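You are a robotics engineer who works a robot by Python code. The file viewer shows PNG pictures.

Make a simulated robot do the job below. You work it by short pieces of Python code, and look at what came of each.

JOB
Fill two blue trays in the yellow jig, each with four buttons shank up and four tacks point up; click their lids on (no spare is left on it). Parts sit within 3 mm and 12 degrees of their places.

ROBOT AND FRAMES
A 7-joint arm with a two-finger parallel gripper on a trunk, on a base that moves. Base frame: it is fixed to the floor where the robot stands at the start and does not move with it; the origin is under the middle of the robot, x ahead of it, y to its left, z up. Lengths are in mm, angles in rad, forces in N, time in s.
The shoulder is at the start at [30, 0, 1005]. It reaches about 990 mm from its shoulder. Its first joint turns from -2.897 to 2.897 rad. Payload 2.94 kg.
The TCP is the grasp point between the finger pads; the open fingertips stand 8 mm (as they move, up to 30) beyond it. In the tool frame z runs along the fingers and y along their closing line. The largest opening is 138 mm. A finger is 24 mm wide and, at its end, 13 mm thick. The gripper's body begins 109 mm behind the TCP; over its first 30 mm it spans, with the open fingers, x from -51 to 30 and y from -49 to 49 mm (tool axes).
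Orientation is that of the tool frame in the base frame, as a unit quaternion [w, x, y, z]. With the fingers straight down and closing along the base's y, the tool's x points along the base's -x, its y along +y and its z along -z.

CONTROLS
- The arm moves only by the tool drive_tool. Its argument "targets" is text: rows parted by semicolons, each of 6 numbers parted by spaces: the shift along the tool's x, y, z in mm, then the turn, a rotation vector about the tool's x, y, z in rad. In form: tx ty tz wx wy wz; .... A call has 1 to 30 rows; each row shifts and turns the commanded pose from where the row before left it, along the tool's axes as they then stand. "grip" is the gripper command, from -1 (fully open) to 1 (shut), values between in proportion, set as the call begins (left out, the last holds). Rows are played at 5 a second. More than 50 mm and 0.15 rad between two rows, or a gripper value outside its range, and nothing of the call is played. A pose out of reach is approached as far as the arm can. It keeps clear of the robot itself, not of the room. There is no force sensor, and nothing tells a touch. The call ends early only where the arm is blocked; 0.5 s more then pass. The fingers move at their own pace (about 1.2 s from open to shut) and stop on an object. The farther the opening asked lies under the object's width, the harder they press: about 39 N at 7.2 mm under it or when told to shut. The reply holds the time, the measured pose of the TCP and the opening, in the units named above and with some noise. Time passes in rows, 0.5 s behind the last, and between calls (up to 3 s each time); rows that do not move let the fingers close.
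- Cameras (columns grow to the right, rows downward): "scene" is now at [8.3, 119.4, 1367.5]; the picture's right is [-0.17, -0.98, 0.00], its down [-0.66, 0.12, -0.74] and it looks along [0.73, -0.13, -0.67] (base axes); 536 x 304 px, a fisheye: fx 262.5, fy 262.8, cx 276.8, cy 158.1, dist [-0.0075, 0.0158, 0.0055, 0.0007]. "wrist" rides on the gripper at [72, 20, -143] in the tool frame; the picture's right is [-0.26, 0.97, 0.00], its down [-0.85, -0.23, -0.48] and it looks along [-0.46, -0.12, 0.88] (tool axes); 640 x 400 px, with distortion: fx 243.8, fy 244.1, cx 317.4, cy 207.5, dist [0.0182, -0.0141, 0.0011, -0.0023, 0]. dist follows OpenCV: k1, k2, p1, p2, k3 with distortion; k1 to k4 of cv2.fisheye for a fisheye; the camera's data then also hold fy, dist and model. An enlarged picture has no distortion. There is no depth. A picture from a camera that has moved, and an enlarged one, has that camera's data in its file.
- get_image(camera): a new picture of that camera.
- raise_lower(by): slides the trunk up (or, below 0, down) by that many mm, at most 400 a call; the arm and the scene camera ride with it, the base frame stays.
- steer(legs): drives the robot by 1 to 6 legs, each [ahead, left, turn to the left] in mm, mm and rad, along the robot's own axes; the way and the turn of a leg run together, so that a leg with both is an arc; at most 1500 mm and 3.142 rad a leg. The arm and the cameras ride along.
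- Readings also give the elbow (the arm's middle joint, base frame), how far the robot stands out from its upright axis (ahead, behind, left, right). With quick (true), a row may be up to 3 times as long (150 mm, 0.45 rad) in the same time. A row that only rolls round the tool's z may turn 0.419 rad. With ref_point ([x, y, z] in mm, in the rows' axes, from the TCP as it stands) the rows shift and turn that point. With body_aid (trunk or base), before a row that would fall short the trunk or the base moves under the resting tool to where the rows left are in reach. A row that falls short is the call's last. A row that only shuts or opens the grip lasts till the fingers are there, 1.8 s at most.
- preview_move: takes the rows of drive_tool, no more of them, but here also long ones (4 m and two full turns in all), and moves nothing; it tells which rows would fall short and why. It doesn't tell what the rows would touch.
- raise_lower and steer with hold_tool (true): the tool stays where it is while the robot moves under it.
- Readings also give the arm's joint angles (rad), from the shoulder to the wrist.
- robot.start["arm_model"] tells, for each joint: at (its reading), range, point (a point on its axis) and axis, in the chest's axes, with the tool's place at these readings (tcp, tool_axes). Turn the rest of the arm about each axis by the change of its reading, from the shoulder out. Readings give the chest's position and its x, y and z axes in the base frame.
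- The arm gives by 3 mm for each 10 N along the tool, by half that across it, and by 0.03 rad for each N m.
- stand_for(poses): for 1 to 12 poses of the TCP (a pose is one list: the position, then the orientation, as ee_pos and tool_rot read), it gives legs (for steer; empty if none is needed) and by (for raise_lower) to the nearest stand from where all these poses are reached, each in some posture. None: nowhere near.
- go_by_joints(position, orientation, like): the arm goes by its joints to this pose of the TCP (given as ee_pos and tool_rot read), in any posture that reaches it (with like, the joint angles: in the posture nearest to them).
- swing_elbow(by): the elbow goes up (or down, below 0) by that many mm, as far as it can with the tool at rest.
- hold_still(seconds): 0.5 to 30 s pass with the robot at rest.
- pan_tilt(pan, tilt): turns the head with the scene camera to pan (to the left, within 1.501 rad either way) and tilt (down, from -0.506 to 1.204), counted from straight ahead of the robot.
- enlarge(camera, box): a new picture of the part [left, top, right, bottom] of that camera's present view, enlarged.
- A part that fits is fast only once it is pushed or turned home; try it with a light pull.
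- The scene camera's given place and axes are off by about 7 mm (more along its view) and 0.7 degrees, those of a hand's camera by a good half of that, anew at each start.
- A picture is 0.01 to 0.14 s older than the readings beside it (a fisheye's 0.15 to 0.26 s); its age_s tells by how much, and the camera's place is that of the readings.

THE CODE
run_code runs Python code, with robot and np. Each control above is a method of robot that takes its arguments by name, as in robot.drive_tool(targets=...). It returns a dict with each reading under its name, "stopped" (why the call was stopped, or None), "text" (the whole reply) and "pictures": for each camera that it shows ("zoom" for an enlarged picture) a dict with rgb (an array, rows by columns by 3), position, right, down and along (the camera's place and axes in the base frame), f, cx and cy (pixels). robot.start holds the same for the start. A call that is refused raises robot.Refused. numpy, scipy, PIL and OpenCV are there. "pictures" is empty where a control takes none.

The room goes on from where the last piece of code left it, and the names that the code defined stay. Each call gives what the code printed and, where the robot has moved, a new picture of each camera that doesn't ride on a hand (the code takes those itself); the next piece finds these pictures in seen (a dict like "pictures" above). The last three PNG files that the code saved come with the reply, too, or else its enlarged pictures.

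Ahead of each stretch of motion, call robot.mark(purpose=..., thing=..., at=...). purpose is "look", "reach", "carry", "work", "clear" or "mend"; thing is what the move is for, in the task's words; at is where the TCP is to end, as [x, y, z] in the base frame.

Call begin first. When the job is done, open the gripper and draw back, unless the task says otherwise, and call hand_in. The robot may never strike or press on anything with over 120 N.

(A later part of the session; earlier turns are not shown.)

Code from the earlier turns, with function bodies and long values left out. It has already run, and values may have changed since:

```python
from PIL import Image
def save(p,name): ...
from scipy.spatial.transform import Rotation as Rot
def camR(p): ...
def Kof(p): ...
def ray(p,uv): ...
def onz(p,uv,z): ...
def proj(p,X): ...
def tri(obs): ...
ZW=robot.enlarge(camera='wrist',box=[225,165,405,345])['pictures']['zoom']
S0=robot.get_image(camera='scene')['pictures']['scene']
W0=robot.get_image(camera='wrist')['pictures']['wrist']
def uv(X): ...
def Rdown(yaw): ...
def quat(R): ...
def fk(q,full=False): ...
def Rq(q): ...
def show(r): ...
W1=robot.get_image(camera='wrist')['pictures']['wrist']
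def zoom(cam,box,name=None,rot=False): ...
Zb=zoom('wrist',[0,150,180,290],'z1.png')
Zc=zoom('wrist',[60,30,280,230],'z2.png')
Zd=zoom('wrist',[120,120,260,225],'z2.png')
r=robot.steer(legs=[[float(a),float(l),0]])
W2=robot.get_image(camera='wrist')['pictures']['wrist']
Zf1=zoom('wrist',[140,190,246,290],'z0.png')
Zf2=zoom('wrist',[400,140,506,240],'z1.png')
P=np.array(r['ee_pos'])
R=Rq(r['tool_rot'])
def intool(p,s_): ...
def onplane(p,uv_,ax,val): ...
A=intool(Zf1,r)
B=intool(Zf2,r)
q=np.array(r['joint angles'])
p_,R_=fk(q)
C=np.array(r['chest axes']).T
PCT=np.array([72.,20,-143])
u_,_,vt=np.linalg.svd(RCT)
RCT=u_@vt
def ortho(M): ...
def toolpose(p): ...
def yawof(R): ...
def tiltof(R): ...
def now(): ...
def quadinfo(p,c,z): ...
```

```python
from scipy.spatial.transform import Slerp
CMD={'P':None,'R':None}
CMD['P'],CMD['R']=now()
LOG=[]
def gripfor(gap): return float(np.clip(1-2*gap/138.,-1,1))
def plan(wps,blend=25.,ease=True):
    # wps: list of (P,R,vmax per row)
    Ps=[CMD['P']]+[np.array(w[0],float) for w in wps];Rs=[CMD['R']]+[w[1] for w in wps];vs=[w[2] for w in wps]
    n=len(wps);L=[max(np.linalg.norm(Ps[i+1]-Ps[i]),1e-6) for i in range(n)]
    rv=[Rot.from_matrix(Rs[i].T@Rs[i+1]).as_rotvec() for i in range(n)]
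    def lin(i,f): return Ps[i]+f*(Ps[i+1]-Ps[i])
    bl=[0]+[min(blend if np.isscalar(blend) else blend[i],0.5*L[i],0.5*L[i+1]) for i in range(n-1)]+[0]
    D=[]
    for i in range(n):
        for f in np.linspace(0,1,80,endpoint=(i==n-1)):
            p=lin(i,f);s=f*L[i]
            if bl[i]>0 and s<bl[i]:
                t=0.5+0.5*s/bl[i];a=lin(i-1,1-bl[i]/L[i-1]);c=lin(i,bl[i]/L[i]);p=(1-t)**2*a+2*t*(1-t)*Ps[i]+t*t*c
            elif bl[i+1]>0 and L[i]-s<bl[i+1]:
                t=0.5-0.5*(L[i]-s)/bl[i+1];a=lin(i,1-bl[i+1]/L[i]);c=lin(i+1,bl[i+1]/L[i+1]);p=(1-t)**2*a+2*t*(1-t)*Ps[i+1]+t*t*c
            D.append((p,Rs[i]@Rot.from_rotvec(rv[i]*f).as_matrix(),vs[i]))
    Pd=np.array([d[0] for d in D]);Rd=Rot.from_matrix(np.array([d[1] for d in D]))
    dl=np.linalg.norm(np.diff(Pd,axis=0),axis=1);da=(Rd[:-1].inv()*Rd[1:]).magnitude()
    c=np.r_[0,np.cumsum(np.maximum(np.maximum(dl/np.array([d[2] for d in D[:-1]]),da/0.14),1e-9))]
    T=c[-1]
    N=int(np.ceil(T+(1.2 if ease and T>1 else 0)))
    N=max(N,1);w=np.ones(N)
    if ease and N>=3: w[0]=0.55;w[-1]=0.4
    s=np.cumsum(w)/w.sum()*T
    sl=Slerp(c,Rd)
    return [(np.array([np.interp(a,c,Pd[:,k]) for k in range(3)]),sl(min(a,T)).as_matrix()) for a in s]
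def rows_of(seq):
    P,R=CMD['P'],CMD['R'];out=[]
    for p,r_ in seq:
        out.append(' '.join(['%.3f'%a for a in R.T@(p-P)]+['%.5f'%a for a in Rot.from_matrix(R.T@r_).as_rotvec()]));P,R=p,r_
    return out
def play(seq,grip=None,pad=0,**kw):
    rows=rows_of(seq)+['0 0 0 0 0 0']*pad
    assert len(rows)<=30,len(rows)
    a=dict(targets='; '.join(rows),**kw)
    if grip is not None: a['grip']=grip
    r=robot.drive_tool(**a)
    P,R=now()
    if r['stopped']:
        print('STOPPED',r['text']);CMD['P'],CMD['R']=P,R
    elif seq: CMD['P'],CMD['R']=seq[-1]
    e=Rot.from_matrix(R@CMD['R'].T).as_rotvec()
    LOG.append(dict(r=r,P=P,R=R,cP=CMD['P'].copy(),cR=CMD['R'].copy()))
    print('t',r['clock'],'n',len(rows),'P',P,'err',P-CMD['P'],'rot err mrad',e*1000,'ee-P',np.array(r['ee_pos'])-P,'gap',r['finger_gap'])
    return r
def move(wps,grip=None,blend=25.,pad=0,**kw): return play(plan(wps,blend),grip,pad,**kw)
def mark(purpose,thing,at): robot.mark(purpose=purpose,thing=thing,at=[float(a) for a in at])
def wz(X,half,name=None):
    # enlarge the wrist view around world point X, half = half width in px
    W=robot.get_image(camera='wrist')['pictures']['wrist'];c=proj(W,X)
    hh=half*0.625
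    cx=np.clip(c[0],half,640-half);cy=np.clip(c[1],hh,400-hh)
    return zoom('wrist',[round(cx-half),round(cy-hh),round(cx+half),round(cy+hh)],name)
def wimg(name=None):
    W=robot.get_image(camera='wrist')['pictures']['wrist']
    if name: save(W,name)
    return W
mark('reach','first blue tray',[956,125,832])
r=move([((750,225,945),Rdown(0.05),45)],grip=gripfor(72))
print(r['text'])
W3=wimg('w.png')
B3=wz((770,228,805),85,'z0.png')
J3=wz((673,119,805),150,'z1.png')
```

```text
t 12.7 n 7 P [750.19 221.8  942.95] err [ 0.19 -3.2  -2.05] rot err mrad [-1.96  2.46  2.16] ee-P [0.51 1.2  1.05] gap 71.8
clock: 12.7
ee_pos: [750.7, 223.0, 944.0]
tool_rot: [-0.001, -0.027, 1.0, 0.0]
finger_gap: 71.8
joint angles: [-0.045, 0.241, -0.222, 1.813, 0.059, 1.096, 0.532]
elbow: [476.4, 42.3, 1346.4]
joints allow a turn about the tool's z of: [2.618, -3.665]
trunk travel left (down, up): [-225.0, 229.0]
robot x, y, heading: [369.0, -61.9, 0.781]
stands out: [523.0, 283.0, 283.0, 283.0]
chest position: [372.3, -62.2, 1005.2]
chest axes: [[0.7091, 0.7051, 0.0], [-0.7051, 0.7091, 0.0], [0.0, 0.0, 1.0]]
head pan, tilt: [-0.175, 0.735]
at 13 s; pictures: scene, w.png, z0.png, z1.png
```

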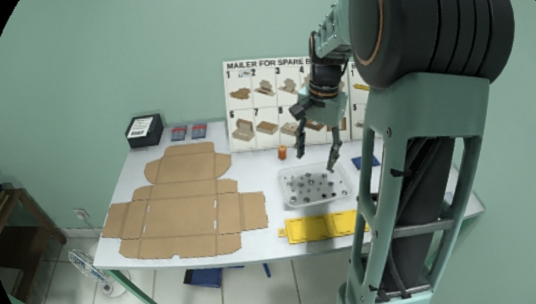

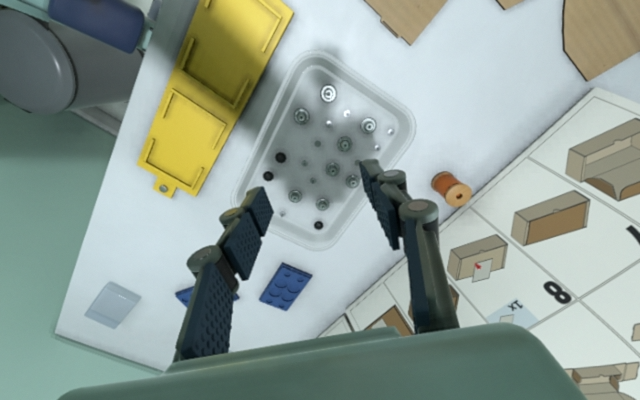

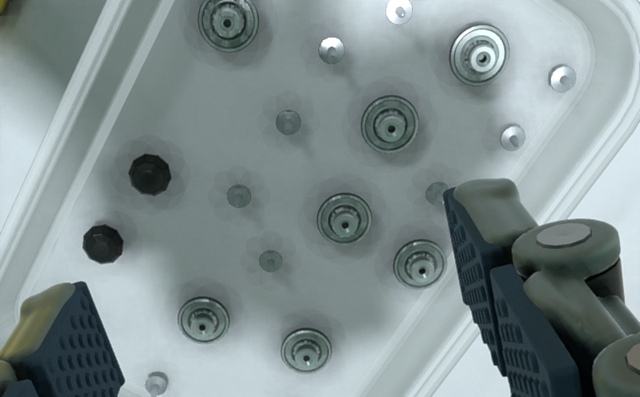

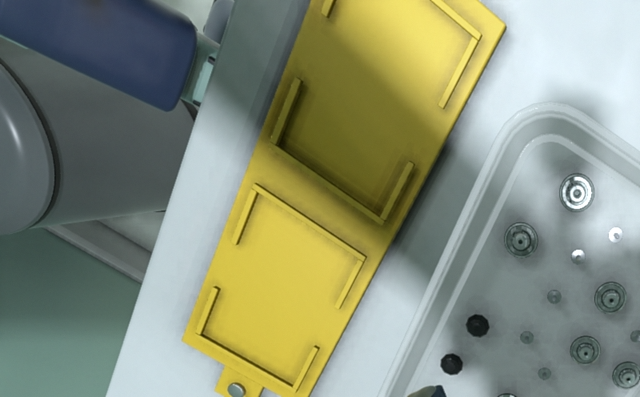

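```python
P,R=now();print(P,P-CMD['P'],Rot.from_matrix(R@CMD['R'].T).as_rotvec()*1000, B3['position']-R@PCT)
B3a=zoom('wrist',[280,75,400,150],'z0.png')
B3b=zoom('wrist',[245,140,385,240],'z1.png')
B3c=zoom('wrist',[70,245,330,335],'z2.png')
print(B3a['position'],W3['position'])
```

```text
[750.19 221.8  942.95] [ 0.19 -3.2  -2.05] [-1.96  2.46  2.16] [750.19 221.8  942.95]
[ 677.6  238.3 1086.1] [ 677.6  238.3 1086.1]
at 13 s; pictures: z0.png, z1.png, z2.png
```

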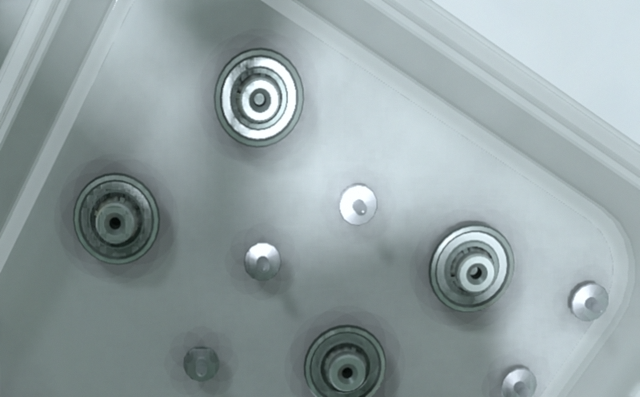

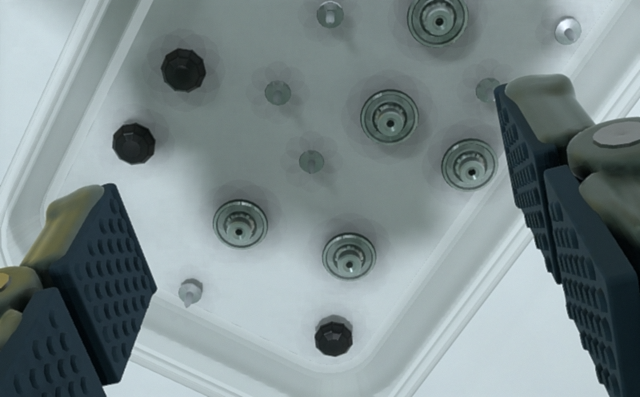

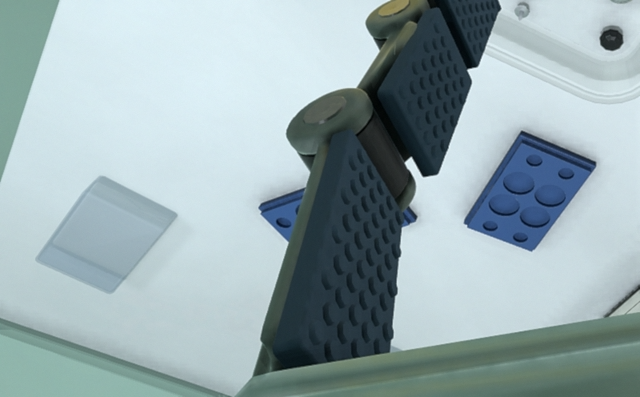

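```python
r=move([((900,150,915),Rdown(-0.55),45),((950,128,885),Rdown(-0.72),30)])
W4=wimg('w.png')
T4=wz((956,125,808),80,'z0.png')
T4b=wz((946,-2,808),70,'z1.png')
```

```text
t 14.8 n 8 P [948.78 127.02 884.29] err [-1.22 -0.98 -0.71] rot err mrad [ 3.16 -2.2   1.97] ee-P [ 1.42 -0.72  0.61] gap 71.8
at 15 s; pictures: scene, w.png, z0.png, z1.png
```

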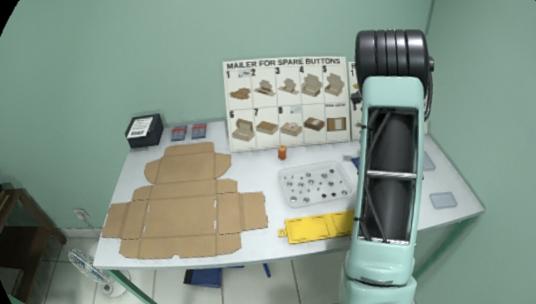

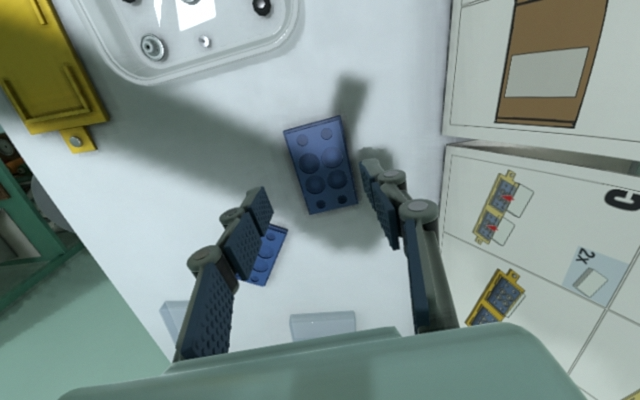

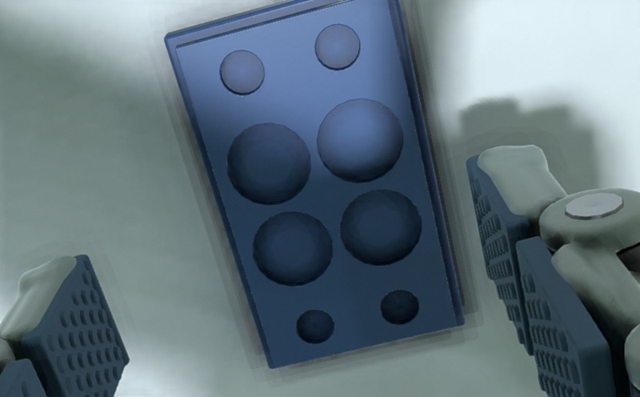

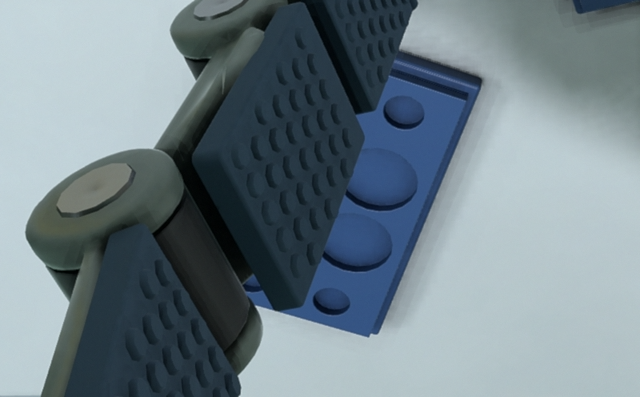

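```python
T4c=zoom('wrist',[240,105,400,220],'z0.png')
B4=zoom('wrist',[120,0,280,100],'z1.png')
J4=zoom('wrist',[0,70,130,160],'z2.png')
```

```text
at 15 s; pictures: z0.png, z1.png, z2.png
```

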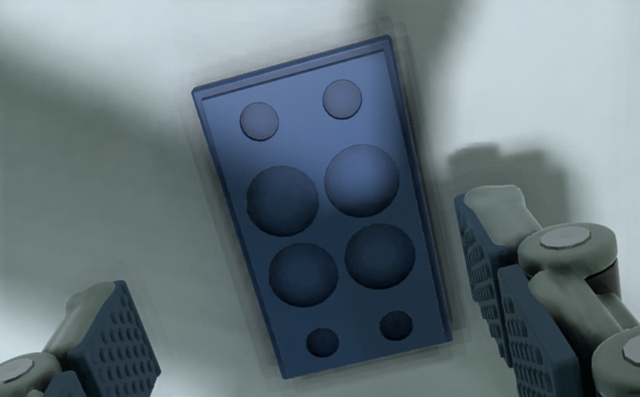

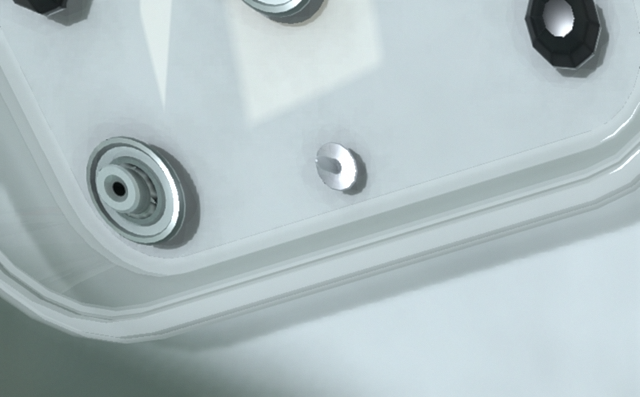

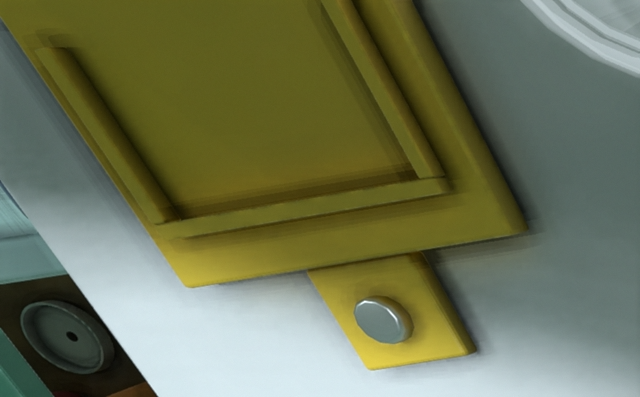

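```python
from scipy.ndimage import map_coordinates, gaussian_filter
from scipy.optimize import least_squares
def samp(p,X,sig=0.7):
    u=proj(p,X.reshape(-1,3));im=np.asarray(p['rgb'],float)
    key='_g%.1f'%sig
    if key not in p: p[key]=np.stack([gaussian_filter(im[...,k],sig) for k in range(3)],-1)
    out=np.stack([map_coordinates(p[key][...,k],[u[:,1],u[:,0]],order=1,cval=np.nan) for k in range(3)],-1)
    return out.reshape(X.shape[:-1]+(3,))
def orthoimg(p,C,half,res=0.1,yaw=0.):
    hx,hy=(half,half) if np.isscalar(half) else half
    a=np.arange(-hx,hx,res);b=np.arange(-hy,hy,res);A,B=np.meshgrid(a,b)
    e1=np.array([np.cos(yaw),np.sin(yaw),0]);e2=np.array([-np.sin(yaw),np.cos(yaw),0])
    X=np.array(C,float)+A[...,None]*e1-B[...,None]*e2
    return np.nan_to_num(samp(p,X,0.3)).astype(np.uint8)
def fitcircle(p,X0,r0,srch=1.0,fixr=False,iters=3,sign=0):
    c=np.array(X0,float);r=r0;ang=np.linspace(0,2*np.pi,72,endpoint=False);D=np.c_[np.cos(ang),np.sin(ang),0*ang]
    for it in range(iters):
        s=srch if it==0 else max(srch*0.5,0.4)
        rr=r+np.arange(-s,s+1e-6,0.04)
        I=samp(p,c+D[:,None,:]*rr[None,:,None])
        G=np.gradient(np.log(I+15),axis=1)
        g=np.linalg.norm(G,axis=2) if sign==0 else np.maximum(sign*G.sum(2),0)
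        ok=~np.isnan(g).any(1);g=np.nan_to_num(g);k=g.argmax(1);w=g.max(1)
        ok&=(k>0)&(k<len(rr)-1)
        pts=(c+D*rr[k][:,None])[ok,:2];w=np.minimum(w[ok]/np.median(w[ok]),1.2)
        f=lambda q:w*(np.linalg.norm(pts-q[:2],axis=1)-(r0 if fixr else q[2]))
        so=least_squares(f,[c[0],c[1],r],loss='cauchy',f_scale=0.08)
        c[:2]=so.x[:2];r=r0 if fixr else so.x[2]
    return c,r,float(np.median(abs(so.fun))),int(ok.sum())
OBS=[]  # (name, picture, pixel)
def addobs(n,p,px): OBS.append((n,p,np.array(px,float)))
def addcirc(n,p,px,z,r0,srch=1.0,**k):
    c,r_,e,m=fitcircle(p,onz(p,px,z),r0,srch,**k);q=proj(p,c);addobs(n,p,q);print(n,c,'r %.2f e %.2f n %d'%(r_,e,m),q-px)
for n,px in dict(a=(242,72),b=(337,46),c=(315,326),d=(399,307)).items(): addcirc('t1'+n,T4,px,808,5)
for n,px in dict(A=(269,163),B=(360,140),C=(293,248),D=(381,227)).items(): addcirc('t1'+n,T4,px,808,10)
print(onz(Zb,[(446,210),(465,236),(366,236),(388,260),(418,219),(440,244),(393,228),(414,253)],808))
print(onz(B3c,[(534,160),(566,174),(490,226),(520,237),(518,183),(549,195),(504,204),(535,216)],808))
print(onz(Zd,[(378,103),(465,109),(144,175),(250,240),(380,251),(439,223),(511,226),(308,303),(410,306)],812))
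print(onz(B3a,[(259,98),(115,223),(476,272),(346,373)],812))
print(onz(B3b,[(439,21),(390,124),(472,172),(239,232),(349,264)],812))
print(onz(B4,[(119,189)],812))
```

```text
t1a [924.87 140.31 808.  ] r 5.01 e 0.04 n 72 [-0.14  0.09]
t1b [939.48 156.7  808.  ] r 5.03 e 0.03 n 72 [0.16 0.66]
t1c [974.41  96.16 808.  ] r 4.74 e 0.05 n 72 [-0.21  0.23]
t1d [989.09 112.58 808.  ] r 4.75 e 0.05 n 72 [ 0.28 -0.35]
t1A [941.37 125.64 808.  ] r 9.85 e 0.05 n 72 [-0.6   1.18]
t1B [955.9  142.04 808.  ] r 9.95 e 0.04 n 72 [-0.52  0.74]
t1C [957.87 110.82 808.  ] r 9.76 e 0.06 n 72 [-0.64  0.9 ]
t1D [972.55 127.26 808.  ] r 9.76 e 0.07 n 72 [-0.69  0.59]
[[923.99 138.89 808.  ]
 [939.83 154.36 808.  ]
 [973.96  94.22 808.  ]
 [988.33 110.65 808.  ]
 [941.15 123.46 808.  ]
 [955.55 140.4  808.  ]
 [957.54 109.61 808.  ]
 [972.75 125.76 808.  ]]
[[925.69 137.27 808.  ]
 [941.   153.6  808.  ]
 [975.29  93.5  808.  ]
 [989.47 109.87 808.  ]
 [942.09 122.31 808.  ]
 [956.2  138.65 808.  ]
 [957.87 108.38 808.  ]
 [972.51 124.91 808.  ]]
[[710.02 215.13 812.  ]
 [694.13 248.38 812.  ]
 [792.64 134.53 812.  ]
 [800.86 183.21 812.  ]
 [776.7  236.92 812.  ]
 [749.9  256.07 812.  ]
 [735.08 285.15 812.  ]
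 [819.93 215.31 812.  ]
 [797.48 258.12 812.  ]]
[[695.2  245.47 812.  ]
 [711.46 212.89 812.  ]
 [736.21 282.61 812.  ]
 [750.97 253.41 812.  ]]
[[750.73 253.63 812.  ]
 [777.91 234.53 812.  ]
 [798.31 256.16 812.  ]
 [803.08 181.5  812.  ]
 [821.56 213.08 812.  ]]
[[794.45 135.93 812.  ]]
at 15 s; pictures: none, as the robot has not moved
```

```python
def darkspot(p,px,rad=5):
    g=gaussian_filter(np.asarray(p['rgb'],float).sum(2),0.8);x0,y0=int(round(px[0])),int(round(px[1]))
    w=g[y0-3:y0+4,x0-3:x0+4];j,i=np.unravel_index(w.argmin(),w.shape);x0+=i-3;y0+=j-3
    w=g[y0-rad:y0+rad+1,x0-rad:x0+rad+1];t=w.min()+0.45*(np.percentile(w,75)-w.min());m=np.clip(t-w,0,None)
    yy,xx=np.mgrid[-rad:rad+1,-rad:rad+1];return np.array([x0+(m*xx).sum()/m.sum(),y0+(m*yy).sum()/m.sum()])
for n,px in zip('abcd',[(446,210),(465,236),(366,236),(388,260)]): addcirc('t1'+n,Zb,px,808,4.9,0.9,fixr=True)
for n,px in zip('ABCD',[(418,219),(440,244),(393,228),(414,253)]): addcirc('t1'+n,Zb,px,808,9.85,0.9,fixr=True)
for n,px in zip('abcd',[(534,160),(566,174),(490,226),(520,237)]): addcirc('t1'+n,B3c,px,808,4.9,0.9,fixr=True)
for n,px in zip('ABCD',[(518,183),(549,195),(504,204),(535,216)]): addcirc('t1'+n,B3c,px,808,9.85,0.9,fixr=True)
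for n,px in zip([1,0,8,6,4,3,2,7,5],[(378,103),(465,109),(144,175),(250,240),(380,251),(439,223),(511,226),(308,303),(410,306)]):
    q=darkspot(Zd,px,3);print(n,q-px);addobs('b%d'%n,Zd,q)
for n,px in zip([1,2,3],[(115,223),(476,272),(346,373)]):
    q=darkspot(B3a,px,7);print(n,q-px);addobs('b%d'%n,B3a,q)
addobs('b0',B3a,(259,98))
for n,px in zip([4,5,6,7],[(390,124),(472,172),(239,232),(349,264)]):
    q=darkspot(B3b,px,6);print(n,q-px);addobs('b%d'%n,B3b,q)
q=darkspot(B4,(119,189),9);addobs('b8',B4,q)
addobs('bolt2',J4,(377,320.5));addobs('bolt2',J3,(235.5,390));addobs('bolt2',Zc,(139,164));addobs('bolt2',ZW,(292,253))
addobs('bolt1',Zc,(446,84));addobs('bolt1',ZW,(455,57))
# fingers at full opening, tool frame
FOBS=[(Zf1,(397,74),(11.5,-69,8)),(Zf1,(454,184),(-11.5,-69,8)),(Zf2,(170,76),(11.5,69,8)),(Zf2,(179,210),(-11.5,69,8))]
CAL=np.zeros(6)
def corr(p,cal=None,dp=None):
    cal=CAL if cal is None else cal
    P,R=toolpose(p);q=dict(p)
    q['position']=np.array(p['position'],float)+R@cal[:3]+(0 if dp is None else dp)
    M=R@Rot.from_rotvec(cal[3:]/1000).as_matrix()@R.T@ortho(camR(p))
    q['right'],q['down'],q['along']=M.T
    return q
def perp(p,px,X):
    d=ray(p,px)[0];v=X-p['position'];return v-d*(v@d)
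def BA(wf=1/0.7,verbose=True):
    names=sorted({o[0] for o in OBS if sum(a[0]==o[0] for a in OBS)>1});ob=[o for o in OBS if o[0] in names]
    X0=np.array([tri([(o[1],o[2]) for o in ob if o[0]==n])[0] for n in names])
    pre=[]
    for n,p,px in ob:
        P,R=toolpose(p);pre.append((names.index(n),R,np.array(p['position'],float),R.T@ray(p,px)[0]))
    fpre=[]
    for p,px,X in FOBS:
        P,R=toolpose(p);fpre.append((np.array(X,float),R.T@ray(p,px)[0]))
    def f(x):
        t=x[:3];M=Rot.from_rotvec(x[3:6]/1000).as_matrix();X=x[6:].reshape(-1,3);out=[]
        for i,R,o,d in pre:
            dd=R@M@d;v=X[i]-o-R@t;out.append((v-dd*(v@dd))/(0.1+0.0004*np.linalg.norm(v)))
        for Xf,d in fpre:
            dd=M@d;v=Xf-PCT-t;out.append((v-dd*(v@dd))*wf)
        out+= [t/3.,x[3:6]/6.]
        return np.concatenate(out)
    so=least_squares(f,np.r_[CAL,X0.ravel()],loss='soft_l1')
    sd=np.sqrt(np.diag(np.linalg.inv(so.jac.T@so.jac)))[:6]
    res=so.fun.reshape(-1,3)
    print('cal',so.x[:6],'sd',sd,'rms',np.sqrt((res[:len(ob)]**2).sum(1).mean()))
    print('finger res',res[len(ob):-2]/wf)
    PTS=dict(zip(names,so.x[6:].reshape(-1,3)))
    if verbose:
        for n in names: print(n,PTS[n],np.array([np.linalg.norm(res[i]) for i,o in enumerate(ob) if o[0]==n]))
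    return so.x[:6],PTS
cal,PTS=BA()
cal2,_=BA(wf=1e-3,verbose=False)
```

```text
t1a [924.21 138.55 808.  ] r 4.90 e 0.07 n 52 [-0.57  0.11]
t1b [938.94 154.78 808.  ] r 4.90 e 0.11 n 42 [ 0.88 -0.6 ]
t1c [973.13  94.94 808.  ] r 4.90 e 0.12 n 37 [ 1.29 -0.35]
t1d [987.73 110.87 808.  ] r 4.90 e 0.11 n 40 [ 0.47 -0.39]
t1A [940.83 124.14 808.  ] r 9.85 e 0.09 n 41 [1.14 0.15]
t1B [955.25 140.22 808.  ] r 9.85 e 0.08 n 43 [-0.18 -0.33]
t1C [956.95 109.44 808.  ] r 9.85 e 0.08 n 51 [-0.12 -0.63]
t1D [971.66 125.52 808.  ] r 9.85 e 0.08 n 46 [-0.1  -1.15]
t1a [925.12 137.42 808.  ] r 4.90 e 0.08 n 41 [-0.08 -0.73]
t1b [940.61 153.36 808.  ] r 4.90 e 0.12 n 46 [-0.59 -0.4 ]
t1c [974.46  93.95 808.  ] r 4.90 e 0.13 n 44 [ 0.2  -0.98]
t1d [988.81 110.22 808.  ] r 4.90 e 0.09 n 44 [ 0.16 -0.75]
t1A [941.83 122.8  808.  ] r 9.85 e 0.06 n 45 [ 0.56 -0.43]
t1B [956.35 139.18 808.  ] r 9.85 e 0.09 n 46 [0.81 0.03]
t1C [958.1  108.42 808.  ] r 9.85 e 0.07 n 54 [0.09 0.23]
t1D [972.6  124.58 808.  ] r 9.85 e 0.08 n 47 [-0.52  0.16]
1 [-1.65 -0.32]
0 [-2.92 -0.63]
8 [-0.21  0.7 ]
6 [-1.39  1.61]
4 [-1.74 -0.53]
3 [-1.68 -0.69]
2 [-1.97 -0.06]
7 [-2.08  0.87]
5 [-0.95 -0.45]
1 [-0.38 -0.7 ]
2 [1.08 2.07]
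3 [ 0.67 -0.97]
4 [-0.04 -1.01]
5 [-0.56 -0.26]
6 [-0.46 -0.62]
7 [-0.05  0.04]
cal [-2.34  2.83  3.44  3.48  6.26 -6.41] sd [0.5  0.46 0.94 0.8  1.15 0.93] rms 1.2517786379645146
finger res [[ 0.61 -1.13 -0.45]
 [ 1.18 -1.17 -0.06]
 [ 0.28 -0.23  0.18]
 [ 0.77  0.08  0.4 ]]
b0 [696.06 247.76 803.  ] [1.28 0.82]
b1 [712.78 214.47 802.15] [0.86 0.59]
b2 [738.17 286.02 801.66] [0.37 0.28]
b3 [752.9  256.35 801.8 ] [0.57 0.42]
b4 [780.33 237.07 801.95] [0.49 0.36]
b5 [801.29 259.1  801.6 ] [0.36 0.27]
b6 [806.49 182.92 801.95] [0.46 0.34]
b7 [825.37 215.38 801.84] [0.49 0.36]
b8 [795.2  135.44 806.19] [0.57 0.36]
bolt1 [586.02 215.5  803.08] [0.05 0.05]
bolt2 [759.43  25.24 801.7 ] [1.28 3.78 2.06 5.56]
t1A [944.17 126.08 802.11] [0.4  0.33 0.98]
t1B [958.76 142.59 801.85] [1.02 0.48 0.94]
t1C [961.   111.25 801.71] [0.15 0.09 0.21]
t1D [975.78 127.71 801.36] [0.75 0.62 0.56]
t1a [927.43 140.64 801.99] [0.88 0.29 1.12]
t1b [942.   157.29 802.54] [1.39 1.34 2.38]
t1c [977.86  96.52 801.39] [0.42 0.12 0.66]
t1d [992.76 112.91 800.82] [0.31 1.12 0.3 ]
cal [-2.3   3.79 -0.41  4.92  5.06 -6.5 ] sd [0.94 0.9  3.04 1.04 2.2  1.74] rms 1.1769799252480573
finger res [[ 1.92 -0.1   0.7 ]
 [ 2.81 -0.31  1.38]
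 [ 1.54 -1.87  1.2 ]
 [ 2.32 -1.47  1.75]]
at 15 s; pictures: none, as the robot has not moved
```

```python
CAL=cal.copy()
def tl(p):
    # corrected camera in the tool frame
    P,R=toolpose(p);q=corr(p);q['position']=R.T@(q['position']-P)
    for k in('right','down','along'): q[k]=R.T@q[k]
    return q
F72L=zoom('wrist',[215,175,321,241],'z0.png');F72R=zoom('wrist',[325,150,431,216],'z1.png')
A=tl(T4c)
for v in [(124,281),(160,373)]: print('L',onplane(A,v,1,-35.9))
for v in [(455,197),(472,315)]: print('R',onplane(A,v,1,35.9))
Tt=zoom('wrist',[270,105,376,171])
Image.fromarray(Tt['rgb']).resize((1280,794),Image.BICUBIC).save('z2.png')
```

```text
L [ 10.12 -35.9   29.85]
L [-13.41 -35.9   29.37]
R [15.9  35.9  14.19]
R [-16.13  35.9   27.68]
at 15 s; pictures: z0.png, z1.png, z2.png
```

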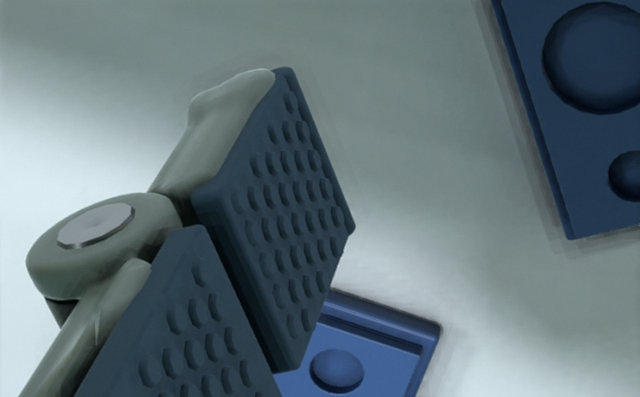

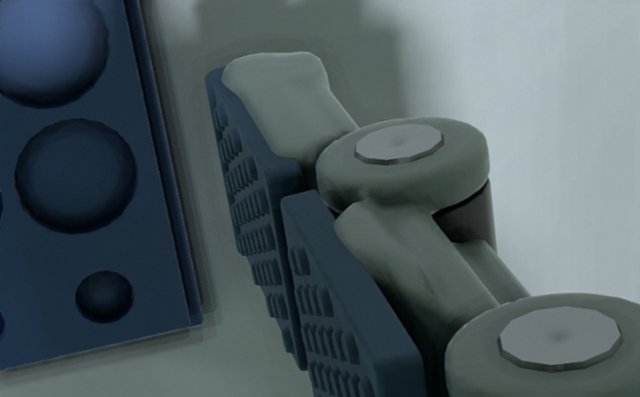

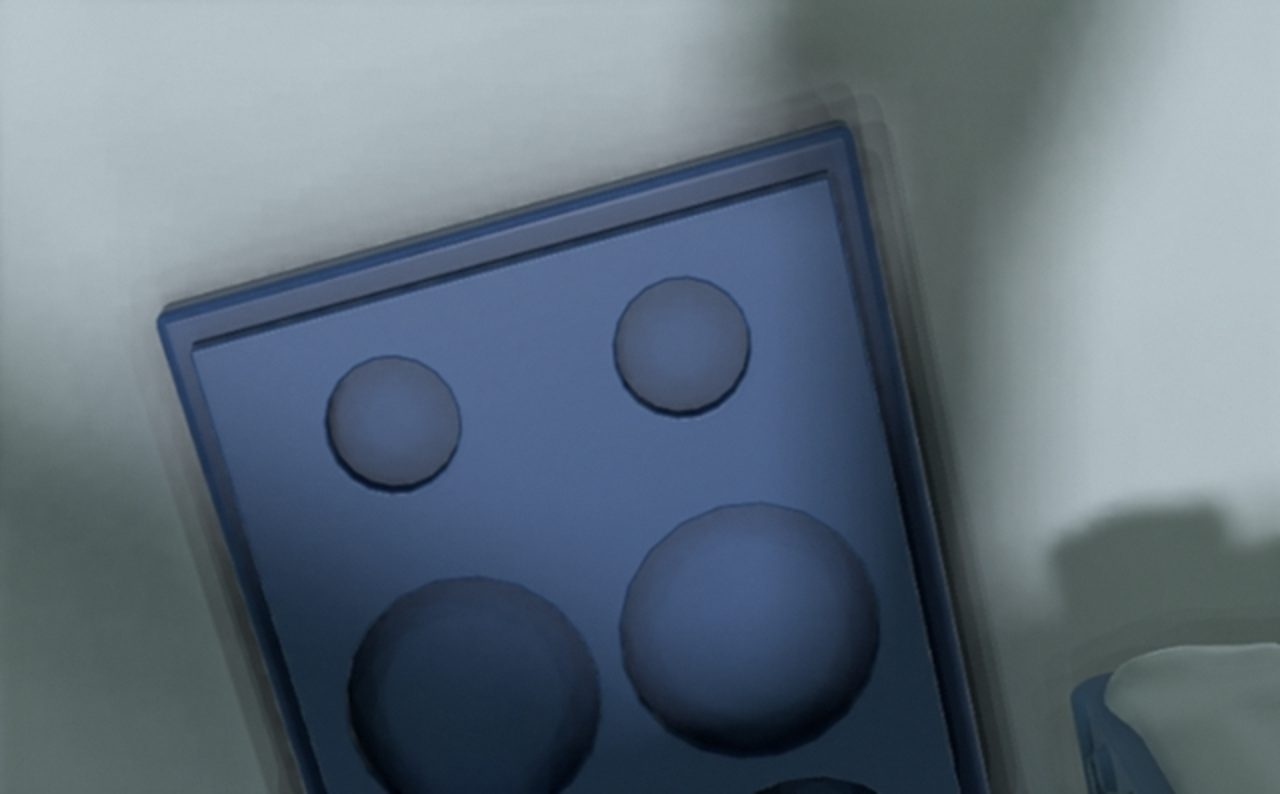

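```python
L=tl(F72L);Rr=tl(F72R)
for z in (24,26,28,30):
    print(z,[onplane(L,v,2,z)[:2] for v in [(292,68),(354,232)]],[onplane(Rr,v,2,z)[:2] for v in [(205,77),(238,255)]])
def crop(p,c,h=30,s=8):
    im=Image.fromarray(p['rgb']).crop((c[0]-h,c[1]-h,c[0]+h,c[1]+h)).resize((2*h*s,2*h*s),Image.BICUBIC);a=np.asarray(im,float);a=255*(a/255)**0.6
    return a.astype(np.uint8)
Image.fromarray(np.vstack([np.hstack([crop(Zb,(447,190)),crop(Zb,(490,243))]),np.hstack([crop(B3c,(523,137)),crop(B3c,(590,166))])])).save('z0.png')
print(onz(corr(Tt),[(193/2,351/2),(828/2,181/2)],802),onz(corr(Tt),[(160/2,318/2),(848/2,128/2)],798))
```

```text
24 [array([ 12.26, -33.66]), array([-11.17, -34.08])] [array([12.07, 36.45]), array([-11.12,  36.33])]
26 [array([ 11.56, -34.35]), array([-12.16, -34.78])] [array([11.36, 36.61]), array([-12.11,  36.5 ])]
28 [array([ 10.86, -35.04]), array([-13.15, -35.48])] [array([10.66, 36.78]), array([-13.1 ,  36.66])]
30 [array([ 10.16, -35.73]), array([-14.14, -36.17])] [array([ 9.96, 36.95]), array([-14.09,  36.83])]
[[912.42 136.97 802.  ]
 [944.2  172.86 802.  ]] [[909.17 136.72 798.  ]
 [943.83 176.33 798.  ]]
at 15 s; pictures: z0.png
```

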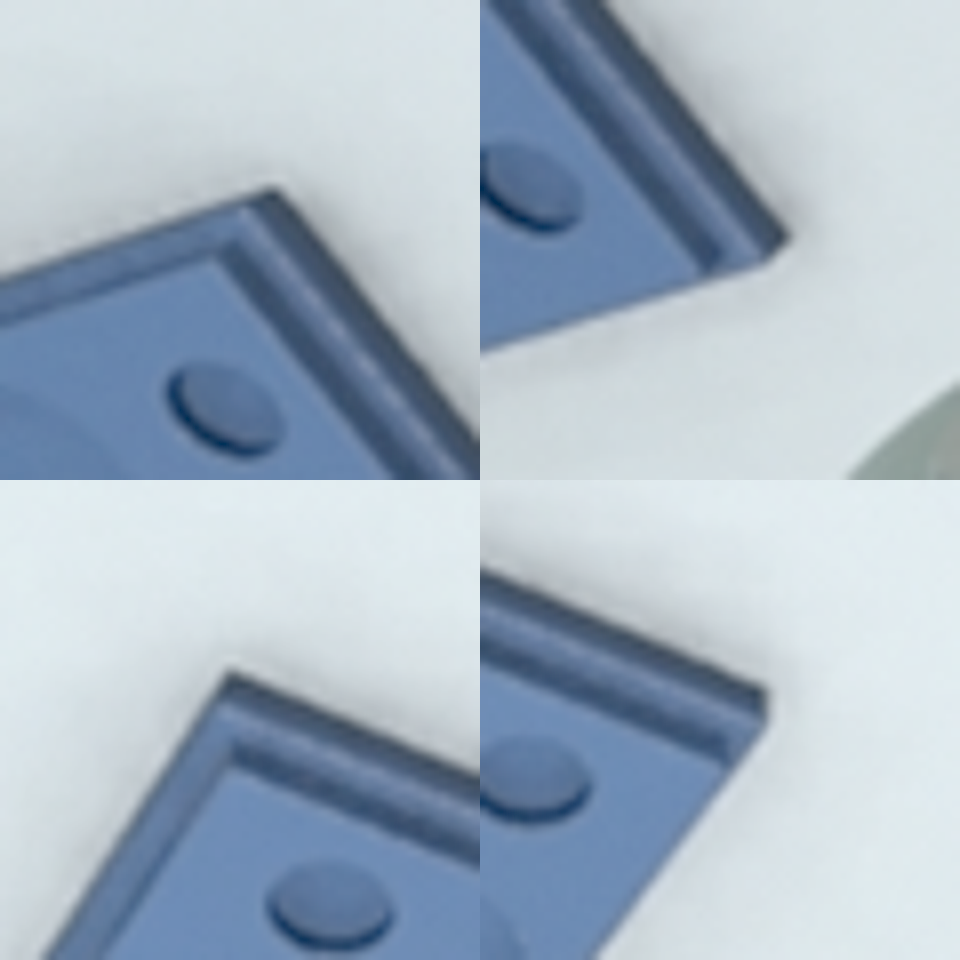

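```python
def vheight(p,top,bot,z):
    q=corr(p);X=onz(q,top,z);hs=np.arange(0,25,0.05);u=proj(q,X-np.c_[0*hs,0*hs,hs]);d=np.linalg.norm(u-np.array(bot),axis=1);return hs[d.argmin()],d.min()
cp=lambda c,v,off=(0,0):(c[0]-30+(v[0]-off[0])/8-.5,c[1]-30+(v[1]-off[1])/8-.5)
print(vheight(Zb,cp((447,190),(214,261)),cp((447,190),(238,240)),802),vheight(Zb,cp((447,190),(250,208)),cp((447,190),(275,187)),798))
print(vheight(Zb,cp((490,243),(703,279),(480,0)),cp((490,243),(725,255),(480,0)),802),vheight(Zb,cp((490,243),(765,262),(480,0)),cp((490,243),(791,237),(480,0)),798))
print(vheight(B3c,cp((590,166),(724,766),(480,480)),cp((590,166),(728,737),(480,480)),802),vheight(B3c,cp((590,166),(765,724),(480,480)),cp((590,166),(767,688),(480,480)),798))
T1c=np.mean([PTS['t1'+k] for k in 'abcdABCD'],0);print(T1c)
q=corr(T4);pp=np.array([onz(q,o[2],802) for o in OBS if o[1] is T4]);print(pp,pp.mean(0));d=(pp[2]+pp[3]-pp[0]-pp[1]);print(np.arctan2(d[1],d[0]))
```

```text
(np.float64(3.25), np.float64(0.28192019938178214)) (np.float64(3.35), np.float64(0.2233935135761887))
(np.float64(3.45), np.float64(0.2957015302866341)) (np.float64(3.9000000000000004), np.float64(0.01726264334015431))
(np.float64(3.1500000000000004), np.float64(0.3279351555061542)) (np.float64(3.95), np.float64(0.08352409410962704))
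[959.97 126.87 801.72]
[[927.45 140.81 802.  ]
 [942.09 157.49 802.  ]
 [977.68  96.69 802.  ]
 [992.35 113.38 802.  ]
 [944.2  126.14 802.  ]
 [958.76 142.82 802.  ]
 [960.93 111.32 802.  ]
 [975.62 128.04 802.  ]] [959.89 127.09 802.  ]
-0.7205359212006581
at 15 s; pictures: none, as the robot has not moved
```

```python
mark('reach','first blue tray',[960,127,825])
err=LOG[-1]['P']-LOG[-1]['cP']
r=move([(np.array([959.9,127.0,842])-err,Rdown(-0.7225),22)])
T5=wz((960,127,802),100,'z0.png')
GRID={'a':(-33.5,-11.1),'b':(-33.5,11.1),'A':(-11.15,-11.1),'B':(-11.15,11.1),'C':(11.15,-11.1),'D':(11.15,11.1),'c':(33.5,-11.1),'d':(33.5,11.1)}
def gridpt(C,yaw,k):
    a,b=GRID[k];return np.array(C,float)+np.array([a*np.cos(yaw)-b*np.sin(yaw),a*np.sin(yaw)+b*np.cos(yaw),0])
def fittray(p,C,yaw,keys='abABCDcd',name=None,srch=1.5,quiet=False):
    q=corr(p);F=[];K=[]
    for k in keys:
        r0=5.0 if k.islower() else 10.1
        try: c,r_,e,m=fitcircle(q,gridpt(C,yaw,k),r0,srch)
        except Exception as ex: continue
        if not quiet: print(k,c,'r %.2f e %.2f n %d'%(r_,e,m))
        if m>30 and e<0.12 and abs(r_-r0)<0.6:
            F.append(c);K.append(k)
            if name: addobs(name+k,p,proj(q,c))
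    F=np.array(F)
    def f(x):
        return np.concatenate([(np.array([x[0],x[1],0])+x[3]*gridpt((0,0,0),x[2],k)-c)[:2] for k,c in zip(K,F)])
    so=least_squares(f,[C[0],C[1],yaw,1.]);x=so.x
    print('tray',x[:2],'yaw %.4f scale %.4f'%(x[2],x[3]),'rms %.2f'%np.sqrt((so.fun**2).mean()),''.join(K))
    return np.array([x[0],x[1],C[2]]),x[2],x[3]
fittray(T4,(959.9,127,802),-0.7205,quiet=True)
fittray(T5,(959.9,127,802),-0.7205,name='t1')
cal,PTS=BA(verbose=False);print([PTS['t1'+k] for k in 'ad'])
```

```text
t 16.0 n 4 P [962.28 127.45 843.3 ] err [ 1.16 -0.53  0.59] rot err mrad [ 1.28 -1.88  6.87] ee-P [-0.28  0.45  0.3 ] gap 71.8
tray [959.89 127.09] yaw -0.7206 scale 0.9989 rms 0.04 abABCDcd
a [929.12 139.51 802.  ] r 5.07 e 0.03 n 72
b [943.8  156.29 802.  ] r 5.11 e 0.04 n 72
A [945.95 124.72 802.  ] r 9.94 e 0.07 n 72
B [960.56 141.59 802.  ] r 10.10 e 0.05 n 72
C [960.96 110.57 802.  ] r 10.82 e 0.08 n 51
D [976.37 127.59 802.  ] r 11.13 e 0.03 n 57
c [979.55  95.13 802.  ] r 4.80 e 0.06 n 72
d [994.29 112.05 802.  ] r 4.79 e 0.05 n 72
tray [961.68 125.76] yaw -0.7201 scale 1.0031 rms 0.05 abABcd
cal [-1.09  3.29  2.79  3.97  2.67 -6.33] sd [0.53 0.52 1.   0.83 1.2  1.07] rms 2.8453944005578116
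finger res [[ 0.26 -0.95 -0.48]
 [ 0.99 -0.97 -0.04]
 [-0.12 -0.86  0.22]
 [ 0.53 -0.57  0.47]]
[array([928.42, 140.27, 802.22]), array([993.15, 112.87, 802.09])]
at 16 s; pictures: scene, z0.png
```

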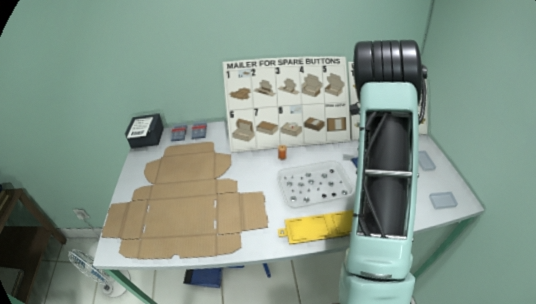

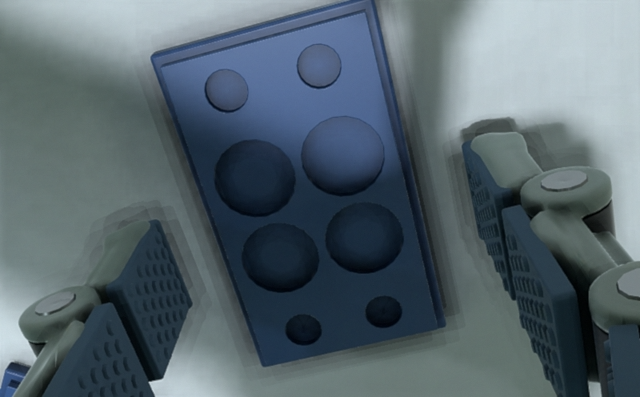

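```python
def rel(d,R=None,v=12): return (CMD['P']+np.array(d,float),CMD['R'] if R is None else R,v)
r=move([rel((-0.6,-1.7,-18.3),Rdown(-0.725),v=10)])
T6=wz((960,127,802),110,'z0.png')
fittray(T6,(961.7,125.8,802),-0.7205,keys='abABcd',name='t1')
r=play([],grip=gripfor(47),pad=1)
T7=wz((960,127,802),110,'z1.png')
fittray(T7,(961.7,125.8,802),-0.7205,keys='abABcd')
```

```text
t 17.2 n 4 P [959.78 126.8  827.99] err [-0.74  0.52  3.58] rot err mrad [ 1.61  0.25 -0.28] ee-P [ 0.92 -0.    0.11] gap 72.2
a [927.21 139.27 802.  ] r 5.07 e 0.04 n 72
b [941.95 156.04 802.  ] r 5.10 e 0.04 n 72
A [944.03 124.34 802.  ] r 9.93 e 0.06 n 72
B [958.73 141.32 802.  ] r 10.08 e 0.04 n 72
c [977.67  94.8  802.  ] r 4.75 e 0.07 n 72
d [992.39 111.6  802.  ] r 4.80 e 0.07 n 72
tray [959.8  125.43] yaw -0.7218 scale 1.0043 rms 0.05 abABcd
t 18.5 n 1 P [960.18 126.63 829.61] err [-0.34  0.35  5.2 ] rot err mrad [-0.76 -1.54 -1.11] ee-P [ 1.12  1.17 -0.81] gap 52.8
a [928.32 140.17 802.  ] r 5.07 e 0.04 n 72
b [943.05 156.95 802.  ] r 5.10 e 0.04 n 72
A [945.13 125.32 802.  ] r 9.92 e 0.05 n 72
B [959.82 142.22 802.  ] r 10.06 e 0.05 n 72
c [978.69  95.7  802.  ] r 4.77 e 0.06 n 72
d [993.46 112.52 802.  ] r 4.80 e 0.06 n 72
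tray [960.88 126.35] yaw -0.7224 scale 1.0037 rms 0.05 abABcd
at 19 s; pictures: scene, z0.png, z1.png
```

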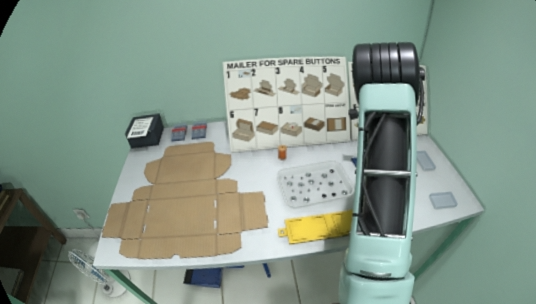

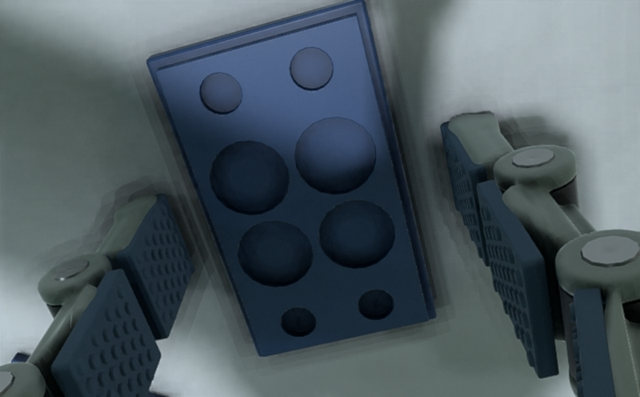

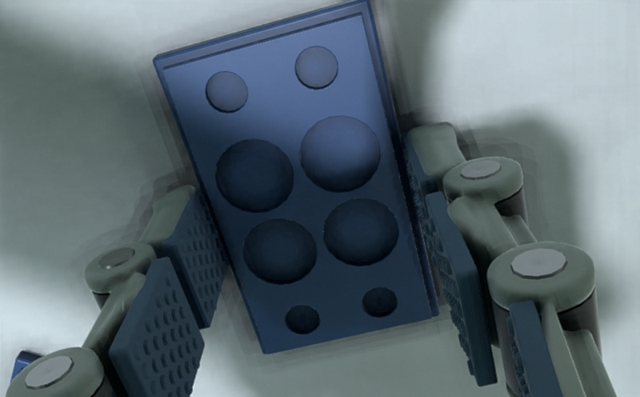

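```python
mark('carry','first blue tray',[635,163,834])
p=CMD['P']
r=move([((p[0],p[1],875),Rdown(-0.725),25),((700,150,885),Rdown(-0.83),45),((636,163,868),Rdown(-0.83),30)],blend=35)
W8=wimg('w.png')
T8=zoom('wrist',[205,50,425,260],'z0.png')
J8=zoom('wrist',[190,0,420,144],'z1.png')
```

```text
t 21.1 n 11 P [635.45 163.69 868.18] err [-0.55  0.69  0.18] rot err mrad [ 1.3  -1.88  6.7 ] ee-P [ 0.25 -1.19  0.02] gap 52.8
at 21 s; pictures: scene, w.png, z0.png, z1.png
```

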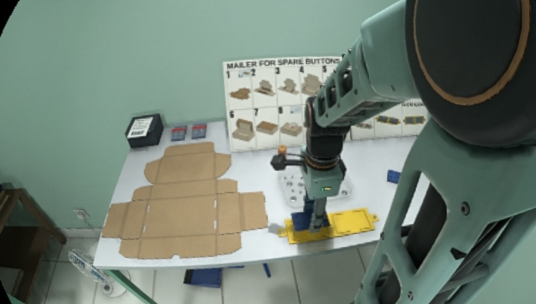

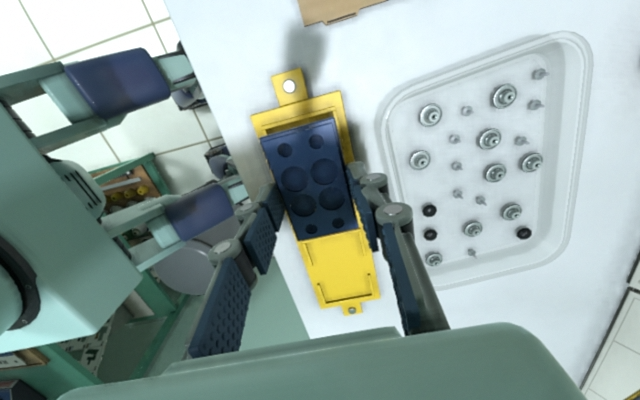

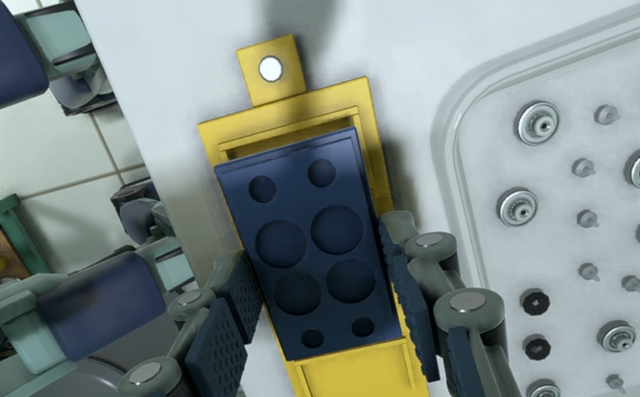

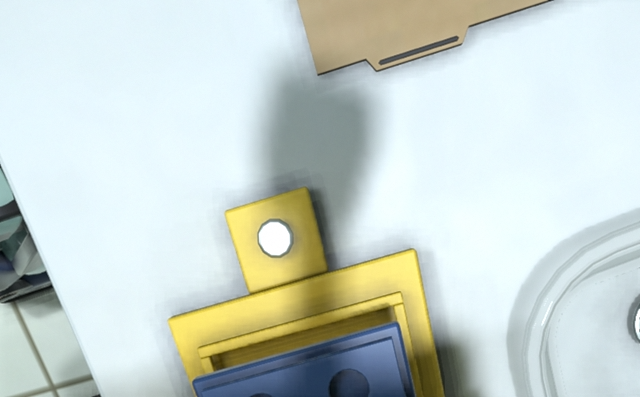

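```python
J8a=zoom('wrist',[245,62,357,160],'z0.png')
J8b=zoom('wrist',[285,225,400,320],'z1.png')
B8a=zoom('wrist',[400,55,560,185])
B8b=zoom('wrist',[400,150,560,275])
Image.fromarray(np.vstack([B8a['rgb'],B8b['rgb']])).save('z2.png');print(B8a['rgb'].shape,B8b['rgb'].shape)
```

```text
(397, 640, 3) (397, 640, 3)
at 21 s; pictures: z0.png, z1.png, z2.png
```

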